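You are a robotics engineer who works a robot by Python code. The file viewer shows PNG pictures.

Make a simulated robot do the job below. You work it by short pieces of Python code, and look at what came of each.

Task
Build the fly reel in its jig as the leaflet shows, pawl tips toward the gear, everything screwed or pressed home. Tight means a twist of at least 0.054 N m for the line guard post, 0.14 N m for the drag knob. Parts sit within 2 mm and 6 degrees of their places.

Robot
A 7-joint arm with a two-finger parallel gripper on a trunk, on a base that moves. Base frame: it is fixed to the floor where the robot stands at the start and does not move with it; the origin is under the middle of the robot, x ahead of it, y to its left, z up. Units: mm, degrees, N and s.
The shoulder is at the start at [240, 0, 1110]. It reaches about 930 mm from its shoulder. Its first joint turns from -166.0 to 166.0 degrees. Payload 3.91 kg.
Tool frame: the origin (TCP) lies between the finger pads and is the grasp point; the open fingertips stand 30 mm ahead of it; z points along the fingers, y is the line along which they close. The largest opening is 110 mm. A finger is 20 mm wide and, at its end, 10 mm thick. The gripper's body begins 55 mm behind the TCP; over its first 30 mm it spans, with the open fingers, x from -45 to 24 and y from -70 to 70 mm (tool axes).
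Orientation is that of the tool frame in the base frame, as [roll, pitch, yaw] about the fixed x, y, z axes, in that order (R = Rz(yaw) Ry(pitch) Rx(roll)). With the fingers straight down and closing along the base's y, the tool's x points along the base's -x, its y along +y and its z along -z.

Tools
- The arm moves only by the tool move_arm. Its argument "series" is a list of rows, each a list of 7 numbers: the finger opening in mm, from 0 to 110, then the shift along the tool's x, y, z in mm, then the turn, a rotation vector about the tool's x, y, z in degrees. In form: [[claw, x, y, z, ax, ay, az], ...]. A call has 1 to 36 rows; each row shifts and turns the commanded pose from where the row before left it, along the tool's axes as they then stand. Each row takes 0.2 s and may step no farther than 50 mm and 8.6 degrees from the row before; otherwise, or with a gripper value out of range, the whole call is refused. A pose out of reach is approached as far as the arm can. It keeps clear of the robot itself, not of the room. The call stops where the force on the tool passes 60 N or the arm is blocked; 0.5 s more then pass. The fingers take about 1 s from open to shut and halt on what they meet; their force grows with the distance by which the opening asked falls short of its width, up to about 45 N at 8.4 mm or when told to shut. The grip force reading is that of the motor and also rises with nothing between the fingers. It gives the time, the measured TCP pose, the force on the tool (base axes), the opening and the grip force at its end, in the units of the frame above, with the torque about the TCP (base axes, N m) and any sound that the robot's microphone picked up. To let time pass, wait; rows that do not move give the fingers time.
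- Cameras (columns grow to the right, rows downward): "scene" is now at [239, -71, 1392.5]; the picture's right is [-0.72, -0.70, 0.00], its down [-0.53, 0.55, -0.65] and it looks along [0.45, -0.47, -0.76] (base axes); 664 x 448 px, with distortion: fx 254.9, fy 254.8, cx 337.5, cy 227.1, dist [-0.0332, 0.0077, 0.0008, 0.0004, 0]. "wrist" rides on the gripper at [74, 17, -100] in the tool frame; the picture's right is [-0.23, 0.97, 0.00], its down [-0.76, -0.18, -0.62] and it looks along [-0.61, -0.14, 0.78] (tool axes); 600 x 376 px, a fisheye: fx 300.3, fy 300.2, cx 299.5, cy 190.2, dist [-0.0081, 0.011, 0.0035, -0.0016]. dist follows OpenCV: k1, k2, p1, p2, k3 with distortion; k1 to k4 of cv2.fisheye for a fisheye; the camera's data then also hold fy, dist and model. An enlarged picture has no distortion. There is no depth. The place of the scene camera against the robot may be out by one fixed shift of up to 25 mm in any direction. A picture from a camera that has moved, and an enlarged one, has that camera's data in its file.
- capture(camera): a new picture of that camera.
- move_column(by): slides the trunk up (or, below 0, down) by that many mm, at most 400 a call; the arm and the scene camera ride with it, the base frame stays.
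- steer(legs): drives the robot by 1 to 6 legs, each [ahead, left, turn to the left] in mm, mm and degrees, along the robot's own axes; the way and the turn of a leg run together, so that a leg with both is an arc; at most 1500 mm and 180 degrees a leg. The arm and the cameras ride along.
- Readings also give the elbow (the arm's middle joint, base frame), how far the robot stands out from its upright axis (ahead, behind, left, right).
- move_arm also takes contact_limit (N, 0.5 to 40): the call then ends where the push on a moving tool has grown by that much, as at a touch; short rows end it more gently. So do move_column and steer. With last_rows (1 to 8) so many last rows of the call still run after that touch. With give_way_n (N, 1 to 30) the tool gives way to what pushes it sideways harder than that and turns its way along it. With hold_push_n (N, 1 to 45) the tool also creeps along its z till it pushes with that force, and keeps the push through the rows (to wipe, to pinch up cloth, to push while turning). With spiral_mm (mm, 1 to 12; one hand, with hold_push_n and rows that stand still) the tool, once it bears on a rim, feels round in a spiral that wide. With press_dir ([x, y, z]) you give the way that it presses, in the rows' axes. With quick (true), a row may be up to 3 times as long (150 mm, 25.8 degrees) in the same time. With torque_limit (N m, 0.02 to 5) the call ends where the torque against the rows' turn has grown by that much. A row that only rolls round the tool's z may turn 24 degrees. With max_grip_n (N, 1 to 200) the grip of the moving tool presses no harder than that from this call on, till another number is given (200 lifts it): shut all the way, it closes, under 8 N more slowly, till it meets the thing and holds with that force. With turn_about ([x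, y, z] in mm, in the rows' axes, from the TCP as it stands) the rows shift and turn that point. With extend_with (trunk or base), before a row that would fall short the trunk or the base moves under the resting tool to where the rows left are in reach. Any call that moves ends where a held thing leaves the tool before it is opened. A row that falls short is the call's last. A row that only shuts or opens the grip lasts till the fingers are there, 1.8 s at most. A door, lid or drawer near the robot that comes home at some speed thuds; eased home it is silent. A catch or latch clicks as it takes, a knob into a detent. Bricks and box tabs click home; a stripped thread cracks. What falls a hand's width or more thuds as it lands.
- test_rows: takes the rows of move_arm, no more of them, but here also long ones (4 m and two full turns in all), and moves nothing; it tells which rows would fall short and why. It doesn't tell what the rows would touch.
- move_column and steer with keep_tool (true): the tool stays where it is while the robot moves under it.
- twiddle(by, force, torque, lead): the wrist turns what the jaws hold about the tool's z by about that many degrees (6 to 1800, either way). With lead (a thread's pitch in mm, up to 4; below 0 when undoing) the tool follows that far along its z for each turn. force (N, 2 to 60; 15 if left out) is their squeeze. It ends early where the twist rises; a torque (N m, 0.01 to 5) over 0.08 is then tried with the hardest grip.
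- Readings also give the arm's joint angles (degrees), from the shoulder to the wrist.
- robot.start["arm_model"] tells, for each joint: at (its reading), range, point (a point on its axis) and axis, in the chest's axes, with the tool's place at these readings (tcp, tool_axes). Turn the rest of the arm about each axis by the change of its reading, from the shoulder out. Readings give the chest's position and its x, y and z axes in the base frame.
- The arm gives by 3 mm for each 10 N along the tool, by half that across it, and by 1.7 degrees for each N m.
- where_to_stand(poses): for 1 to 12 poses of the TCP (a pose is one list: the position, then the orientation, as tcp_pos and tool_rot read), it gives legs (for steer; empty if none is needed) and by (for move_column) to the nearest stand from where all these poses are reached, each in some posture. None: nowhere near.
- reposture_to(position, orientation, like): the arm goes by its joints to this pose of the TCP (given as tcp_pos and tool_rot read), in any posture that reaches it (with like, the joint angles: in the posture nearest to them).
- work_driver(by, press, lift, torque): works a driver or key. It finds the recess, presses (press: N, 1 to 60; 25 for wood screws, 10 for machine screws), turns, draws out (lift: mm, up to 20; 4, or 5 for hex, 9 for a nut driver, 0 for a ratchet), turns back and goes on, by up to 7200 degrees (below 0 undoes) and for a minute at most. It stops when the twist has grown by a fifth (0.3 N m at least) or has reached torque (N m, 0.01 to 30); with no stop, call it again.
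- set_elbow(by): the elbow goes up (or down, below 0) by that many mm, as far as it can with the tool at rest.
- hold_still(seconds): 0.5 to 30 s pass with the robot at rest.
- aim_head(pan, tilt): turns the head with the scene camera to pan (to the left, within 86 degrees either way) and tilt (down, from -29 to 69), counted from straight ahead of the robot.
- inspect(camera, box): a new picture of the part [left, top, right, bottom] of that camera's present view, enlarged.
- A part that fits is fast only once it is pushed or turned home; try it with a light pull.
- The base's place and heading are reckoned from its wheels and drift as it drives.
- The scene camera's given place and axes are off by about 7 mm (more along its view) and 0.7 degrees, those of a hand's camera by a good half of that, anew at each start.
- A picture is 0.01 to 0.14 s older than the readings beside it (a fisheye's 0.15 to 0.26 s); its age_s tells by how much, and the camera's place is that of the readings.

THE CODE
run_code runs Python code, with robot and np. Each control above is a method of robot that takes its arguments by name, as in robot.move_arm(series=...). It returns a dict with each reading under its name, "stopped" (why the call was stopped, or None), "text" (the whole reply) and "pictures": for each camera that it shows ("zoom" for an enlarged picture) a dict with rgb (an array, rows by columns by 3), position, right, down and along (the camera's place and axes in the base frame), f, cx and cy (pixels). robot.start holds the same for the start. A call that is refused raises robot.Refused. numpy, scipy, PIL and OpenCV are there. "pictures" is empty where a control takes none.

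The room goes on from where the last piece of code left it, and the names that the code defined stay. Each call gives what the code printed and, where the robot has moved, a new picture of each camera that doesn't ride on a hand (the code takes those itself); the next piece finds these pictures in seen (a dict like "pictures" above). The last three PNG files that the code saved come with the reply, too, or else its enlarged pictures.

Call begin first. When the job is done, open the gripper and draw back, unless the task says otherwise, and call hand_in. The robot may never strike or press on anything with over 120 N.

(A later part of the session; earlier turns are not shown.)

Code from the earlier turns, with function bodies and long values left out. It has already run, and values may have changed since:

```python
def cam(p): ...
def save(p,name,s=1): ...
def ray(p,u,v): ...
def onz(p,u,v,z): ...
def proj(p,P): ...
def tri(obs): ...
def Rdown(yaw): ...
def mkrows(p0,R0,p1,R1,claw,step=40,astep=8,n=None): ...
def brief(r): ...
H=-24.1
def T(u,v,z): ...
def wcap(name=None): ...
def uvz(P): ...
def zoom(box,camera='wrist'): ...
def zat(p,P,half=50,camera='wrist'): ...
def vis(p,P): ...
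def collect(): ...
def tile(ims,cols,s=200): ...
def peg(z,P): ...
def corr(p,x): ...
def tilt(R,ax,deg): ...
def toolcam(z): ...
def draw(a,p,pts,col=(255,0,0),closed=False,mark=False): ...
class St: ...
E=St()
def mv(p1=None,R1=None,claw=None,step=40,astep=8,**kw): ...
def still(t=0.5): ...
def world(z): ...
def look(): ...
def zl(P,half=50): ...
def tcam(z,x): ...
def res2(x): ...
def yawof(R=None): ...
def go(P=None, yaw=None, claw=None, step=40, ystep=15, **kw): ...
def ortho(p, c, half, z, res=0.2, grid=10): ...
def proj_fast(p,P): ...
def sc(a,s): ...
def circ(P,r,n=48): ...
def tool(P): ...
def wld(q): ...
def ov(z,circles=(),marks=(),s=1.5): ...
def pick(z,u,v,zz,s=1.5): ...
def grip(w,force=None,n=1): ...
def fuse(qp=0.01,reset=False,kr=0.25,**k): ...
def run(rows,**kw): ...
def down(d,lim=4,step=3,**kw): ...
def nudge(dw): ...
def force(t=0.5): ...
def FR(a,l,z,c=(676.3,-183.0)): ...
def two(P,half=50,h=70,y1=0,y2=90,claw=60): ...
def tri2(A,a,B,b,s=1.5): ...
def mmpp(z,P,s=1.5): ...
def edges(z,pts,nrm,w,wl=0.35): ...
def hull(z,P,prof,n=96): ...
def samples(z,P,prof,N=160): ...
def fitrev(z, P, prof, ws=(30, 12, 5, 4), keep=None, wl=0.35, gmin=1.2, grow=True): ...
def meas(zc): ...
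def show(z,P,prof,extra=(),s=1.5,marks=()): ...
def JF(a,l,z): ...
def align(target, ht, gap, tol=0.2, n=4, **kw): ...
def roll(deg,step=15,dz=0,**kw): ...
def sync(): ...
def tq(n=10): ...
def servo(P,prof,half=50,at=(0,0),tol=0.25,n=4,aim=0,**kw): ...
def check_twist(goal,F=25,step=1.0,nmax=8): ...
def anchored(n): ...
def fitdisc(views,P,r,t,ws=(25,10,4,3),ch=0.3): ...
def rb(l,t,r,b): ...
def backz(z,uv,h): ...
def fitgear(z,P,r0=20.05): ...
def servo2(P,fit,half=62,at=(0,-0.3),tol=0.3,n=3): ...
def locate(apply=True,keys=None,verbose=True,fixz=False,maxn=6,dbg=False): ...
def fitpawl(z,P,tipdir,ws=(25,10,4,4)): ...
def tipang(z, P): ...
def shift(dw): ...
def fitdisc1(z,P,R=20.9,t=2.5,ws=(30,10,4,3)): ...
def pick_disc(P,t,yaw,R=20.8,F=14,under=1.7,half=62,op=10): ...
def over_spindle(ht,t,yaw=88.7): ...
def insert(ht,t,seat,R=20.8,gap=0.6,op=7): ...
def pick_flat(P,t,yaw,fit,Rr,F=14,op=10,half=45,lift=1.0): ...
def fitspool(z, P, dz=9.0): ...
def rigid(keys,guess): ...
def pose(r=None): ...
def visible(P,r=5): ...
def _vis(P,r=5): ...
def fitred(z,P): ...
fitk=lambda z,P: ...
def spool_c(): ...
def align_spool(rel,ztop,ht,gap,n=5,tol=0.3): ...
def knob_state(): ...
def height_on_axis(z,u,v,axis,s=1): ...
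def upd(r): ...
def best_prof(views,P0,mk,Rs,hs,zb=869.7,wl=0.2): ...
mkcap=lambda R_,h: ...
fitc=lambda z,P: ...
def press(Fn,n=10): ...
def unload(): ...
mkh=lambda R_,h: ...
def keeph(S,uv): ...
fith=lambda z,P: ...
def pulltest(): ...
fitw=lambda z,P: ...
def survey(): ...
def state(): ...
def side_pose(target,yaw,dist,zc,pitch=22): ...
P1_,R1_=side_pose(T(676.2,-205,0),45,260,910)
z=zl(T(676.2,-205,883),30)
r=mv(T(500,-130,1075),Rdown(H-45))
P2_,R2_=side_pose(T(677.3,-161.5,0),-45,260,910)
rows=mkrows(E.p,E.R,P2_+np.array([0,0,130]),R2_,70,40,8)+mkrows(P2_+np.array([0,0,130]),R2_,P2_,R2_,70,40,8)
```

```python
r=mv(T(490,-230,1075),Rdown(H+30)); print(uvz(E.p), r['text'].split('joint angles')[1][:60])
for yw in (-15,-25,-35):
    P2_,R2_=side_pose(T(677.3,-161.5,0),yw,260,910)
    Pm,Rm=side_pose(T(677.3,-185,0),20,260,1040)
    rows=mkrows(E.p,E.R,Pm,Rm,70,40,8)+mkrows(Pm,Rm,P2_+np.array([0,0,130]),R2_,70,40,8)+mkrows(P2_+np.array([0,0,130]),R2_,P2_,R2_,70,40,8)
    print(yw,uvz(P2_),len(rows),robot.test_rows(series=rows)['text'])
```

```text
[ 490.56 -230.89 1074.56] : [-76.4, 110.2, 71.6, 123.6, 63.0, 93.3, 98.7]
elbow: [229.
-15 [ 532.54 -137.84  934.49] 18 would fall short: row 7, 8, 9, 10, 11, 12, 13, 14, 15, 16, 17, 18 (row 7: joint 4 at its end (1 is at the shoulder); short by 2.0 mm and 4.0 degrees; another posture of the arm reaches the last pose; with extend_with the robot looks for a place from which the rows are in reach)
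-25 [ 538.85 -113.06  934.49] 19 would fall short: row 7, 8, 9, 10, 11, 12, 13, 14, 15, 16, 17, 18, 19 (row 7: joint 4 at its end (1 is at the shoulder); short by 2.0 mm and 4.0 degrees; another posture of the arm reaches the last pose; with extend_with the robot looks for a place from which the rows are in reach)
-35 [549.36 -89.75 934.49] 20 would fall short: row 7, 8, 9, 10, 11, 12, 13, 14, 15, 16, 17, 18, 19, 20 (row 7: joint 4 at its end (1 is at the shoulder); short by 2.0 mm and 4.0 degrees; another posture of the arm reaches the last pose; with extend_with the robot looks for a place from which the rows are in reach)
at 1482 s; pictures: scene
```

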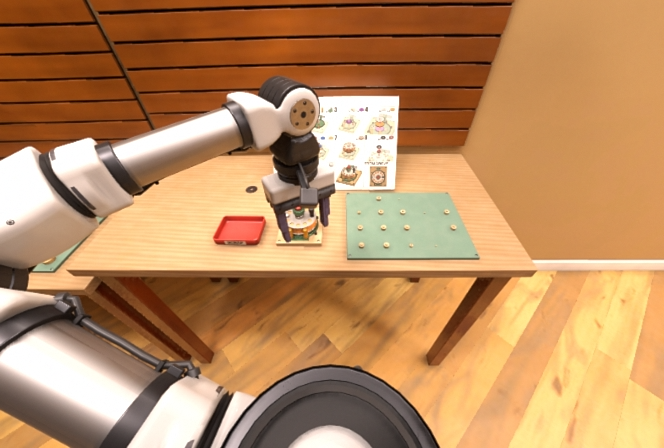

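```python
for yw,d in ((30,245),(27,235),(32,260)):
    P2_,R2_=side_pose(T(677.3,-161.5,0),yw,d,912)
    rows=mkrows(E.p,E.R,P2_+np.array([0,0,130]),R2_,70,40,8)+mkrows(P2_+np.array([0,0,130]),R2_,P2_,R2_,70,40,8)
    print(yw,d,uvz(P2_),len(rows),robot.test_rows(series=rows)['text'])
```

```text
30 245 [ 571.2  -239.63  936.49] 13 every row is in reach
27 235 [ 576.17 -229.43  936.49] 13 every row is in reach
32 260 [ 561.27 -251.23  936.49] 13 every row is in reach
at 1482 s; pictures: scene
```

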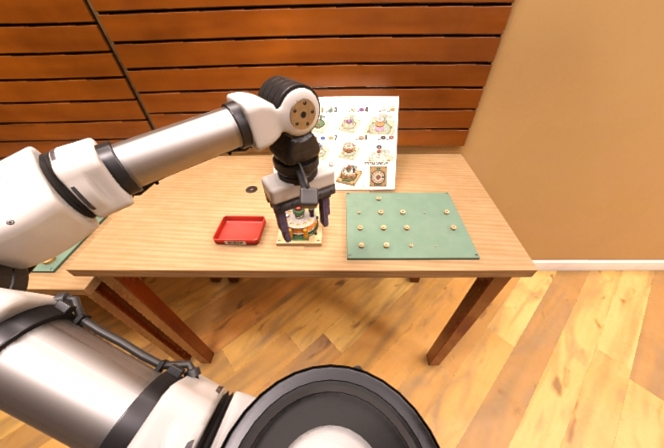

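```python
P2_,R2_=side_pose(T(677.3,-161.5,0),27,250,912)
rows=mkrows(E.p,E.R,P2_+np.array([0,0,130]),R2_,70,40,8)+mkrows(P2_+np.array([0,0,130]),R2_,P2_,R2_,70,40,8)
t=robot.test_rows(series=rows)['text']; print(uvz(P2_),t)
if 'every row' not in t:
    P2_,R2_=side_pose(T(677.3,-161.5,0),28,240,912)
r=mv(P2_+np.array([0,0,130]),R2_)
r=mv(P2_,R2_,contact_limit=4,step=15)
print(r['stopped'],uvz(E.p))
still()
import cv2
z=zl(T(676.6,-183,905),65); save(np.ascontiguousarray(z['rgb'][::-1,::-1]),'z1.png',2)
z=zl(T(677.3,-165,883),24); save(np.ascontiguousarray(z['rgb'][::-1,::-1]),'z2.png',2)
```

```text
[ 562.8  -236.24  936.49] would fall short: row 9, 10, 11, 12, 13 (row 9: joint 4 at its end (1 is at the shoulder); short by 5.0 mm and 6.0 degrees; another posture of the arm reaches the last pose; with extend_with the robot looks for a place from which the rows are in reach)
None [ 572.22 -232.91  934.67]
at 1490 s; pictures: scene, z1.png, z2.png
```

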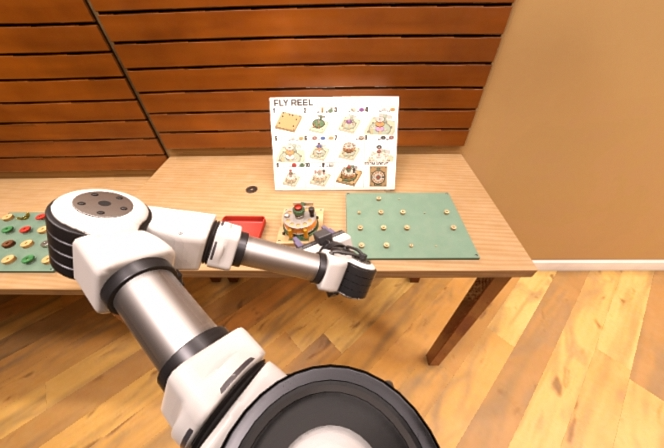

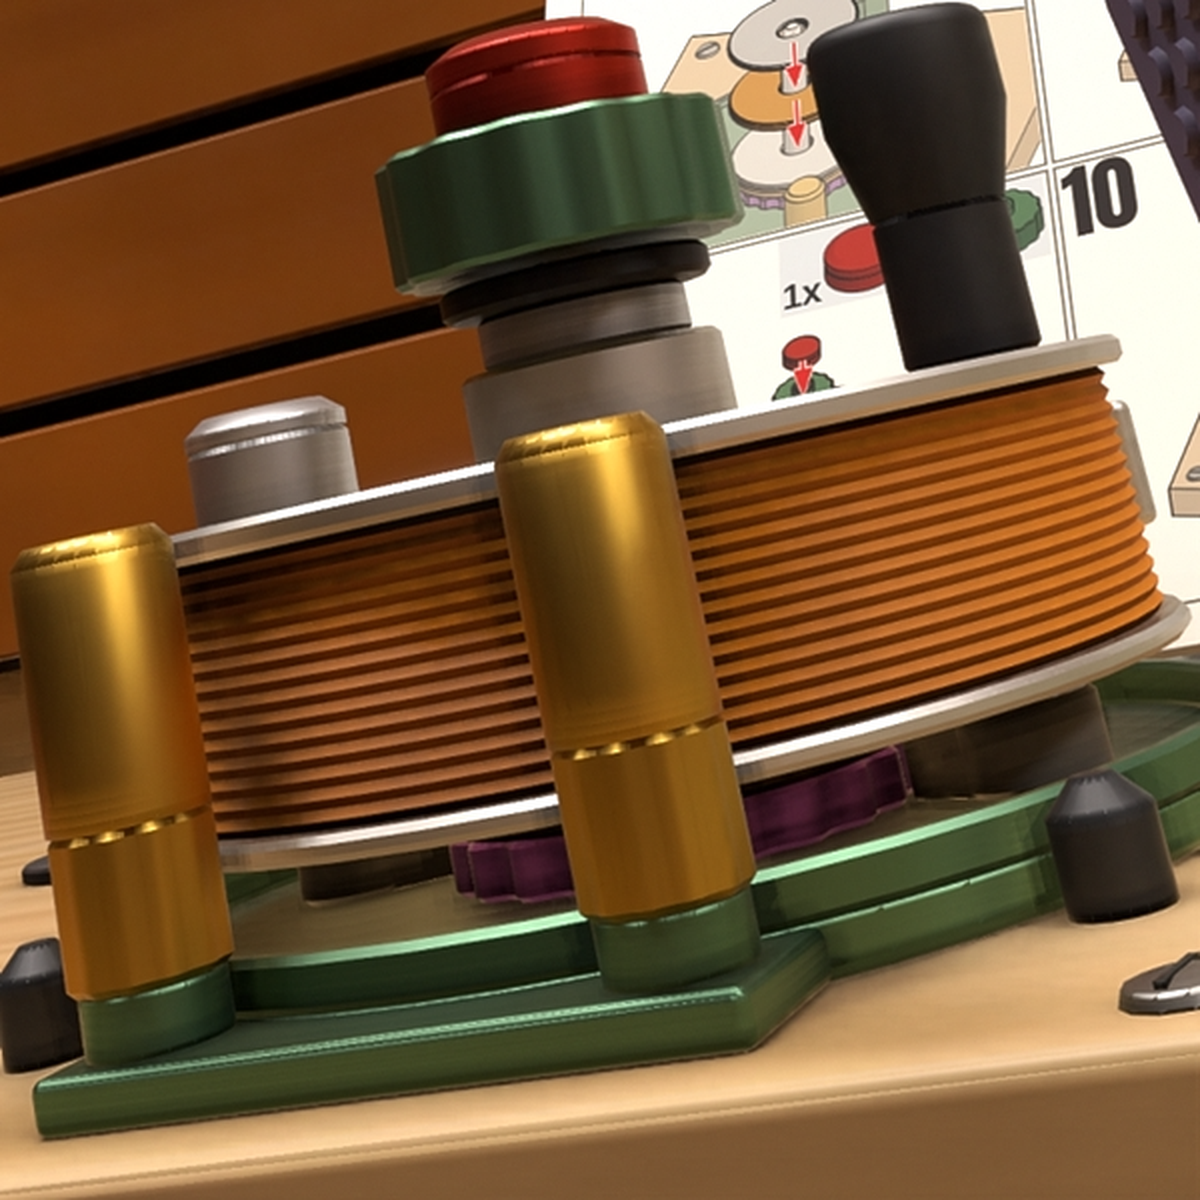

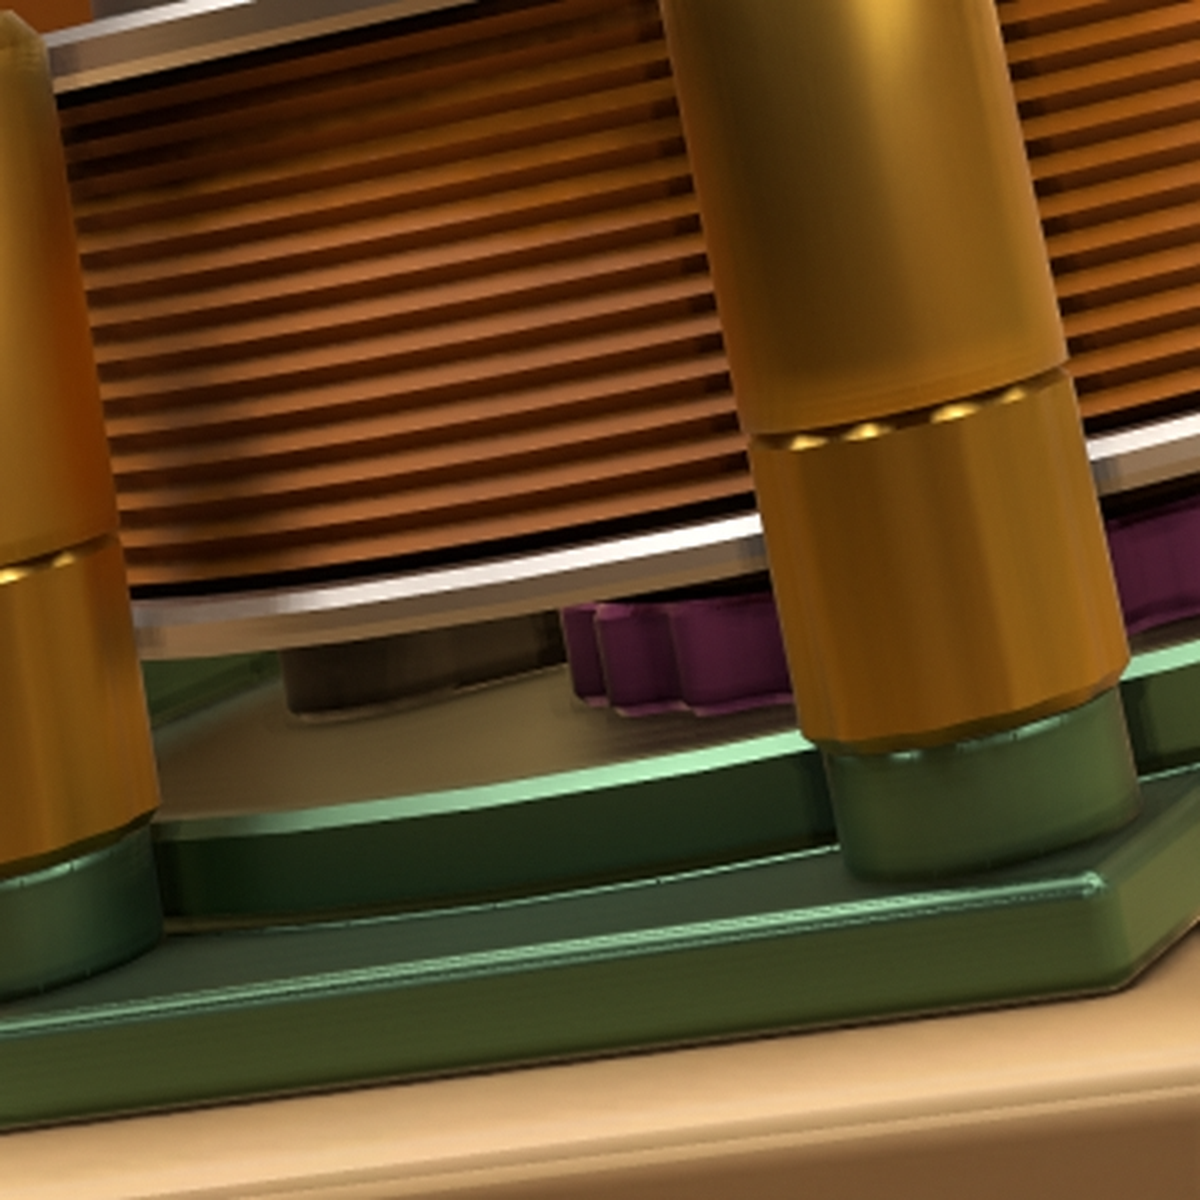

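```python
r=mv(E.p+np.array([0,0,140]),R2_,contact_limit=5)
print(r['stopped'],uvz(E.p))
r=mv(T(500,-330,1090),Rdown(H+45))
print(r['stopped'],uvz(E.p))
grip(110)
r=robot.hold_still(seconds=2); print(r['text'])
r=robot.inspect(camera='scene',box=[200,130,400,270]); save(r['pictures']['zoom'],'end.png',1.5)
```

```text
None [ 572.78 -233.24 1074.57]
None [ 499.89 -328.95 1091.02]
time_s: 1501.0
tcp_pos: [317.1, -504.4, 1091.7]
tool_rot: [180.0, 0.2, -159.6]
contact_force: [-0.2, 0.4, 0.3]
mean force: [0.14, 0.09, 0.1]
torque: [0.04, -0.02, 0.01]
gripper_width: 109.9
finger_force: 0.1
joint angles: [-57.3, 104.0, 67.0, 121.1, 65.7, 101.6, 65.8]
elbow: [307.3, -157.6, 1213.6]
trunk travel left (down, up): [-624.0, 58.0]
robot x, y, heading: [-218.4, -212.1, -24.7]
stands out: [666.0, 340.0, 340.0, 340.0]
chest position: [-92.2, -272.7, 1109.5]
chest axes: [[0.9095, -0.4158, 0.0], [0.4158, 0.9095, 0.0], [0.0, 0.0, 1.0]]
head pan, tilt: [-0.1, 45.0]
at 1501 s; pictures: scene, end.png
```

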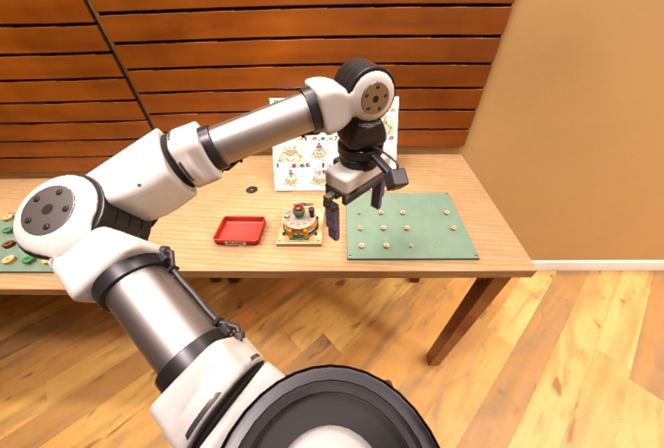

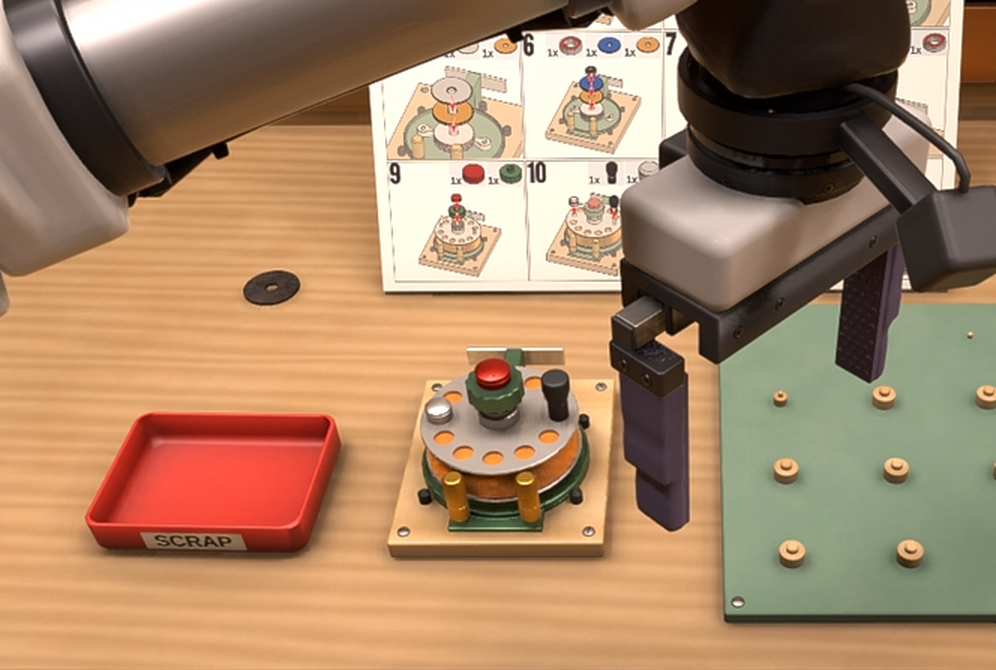

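Request:
hand_in()

```text
Handed in.
```

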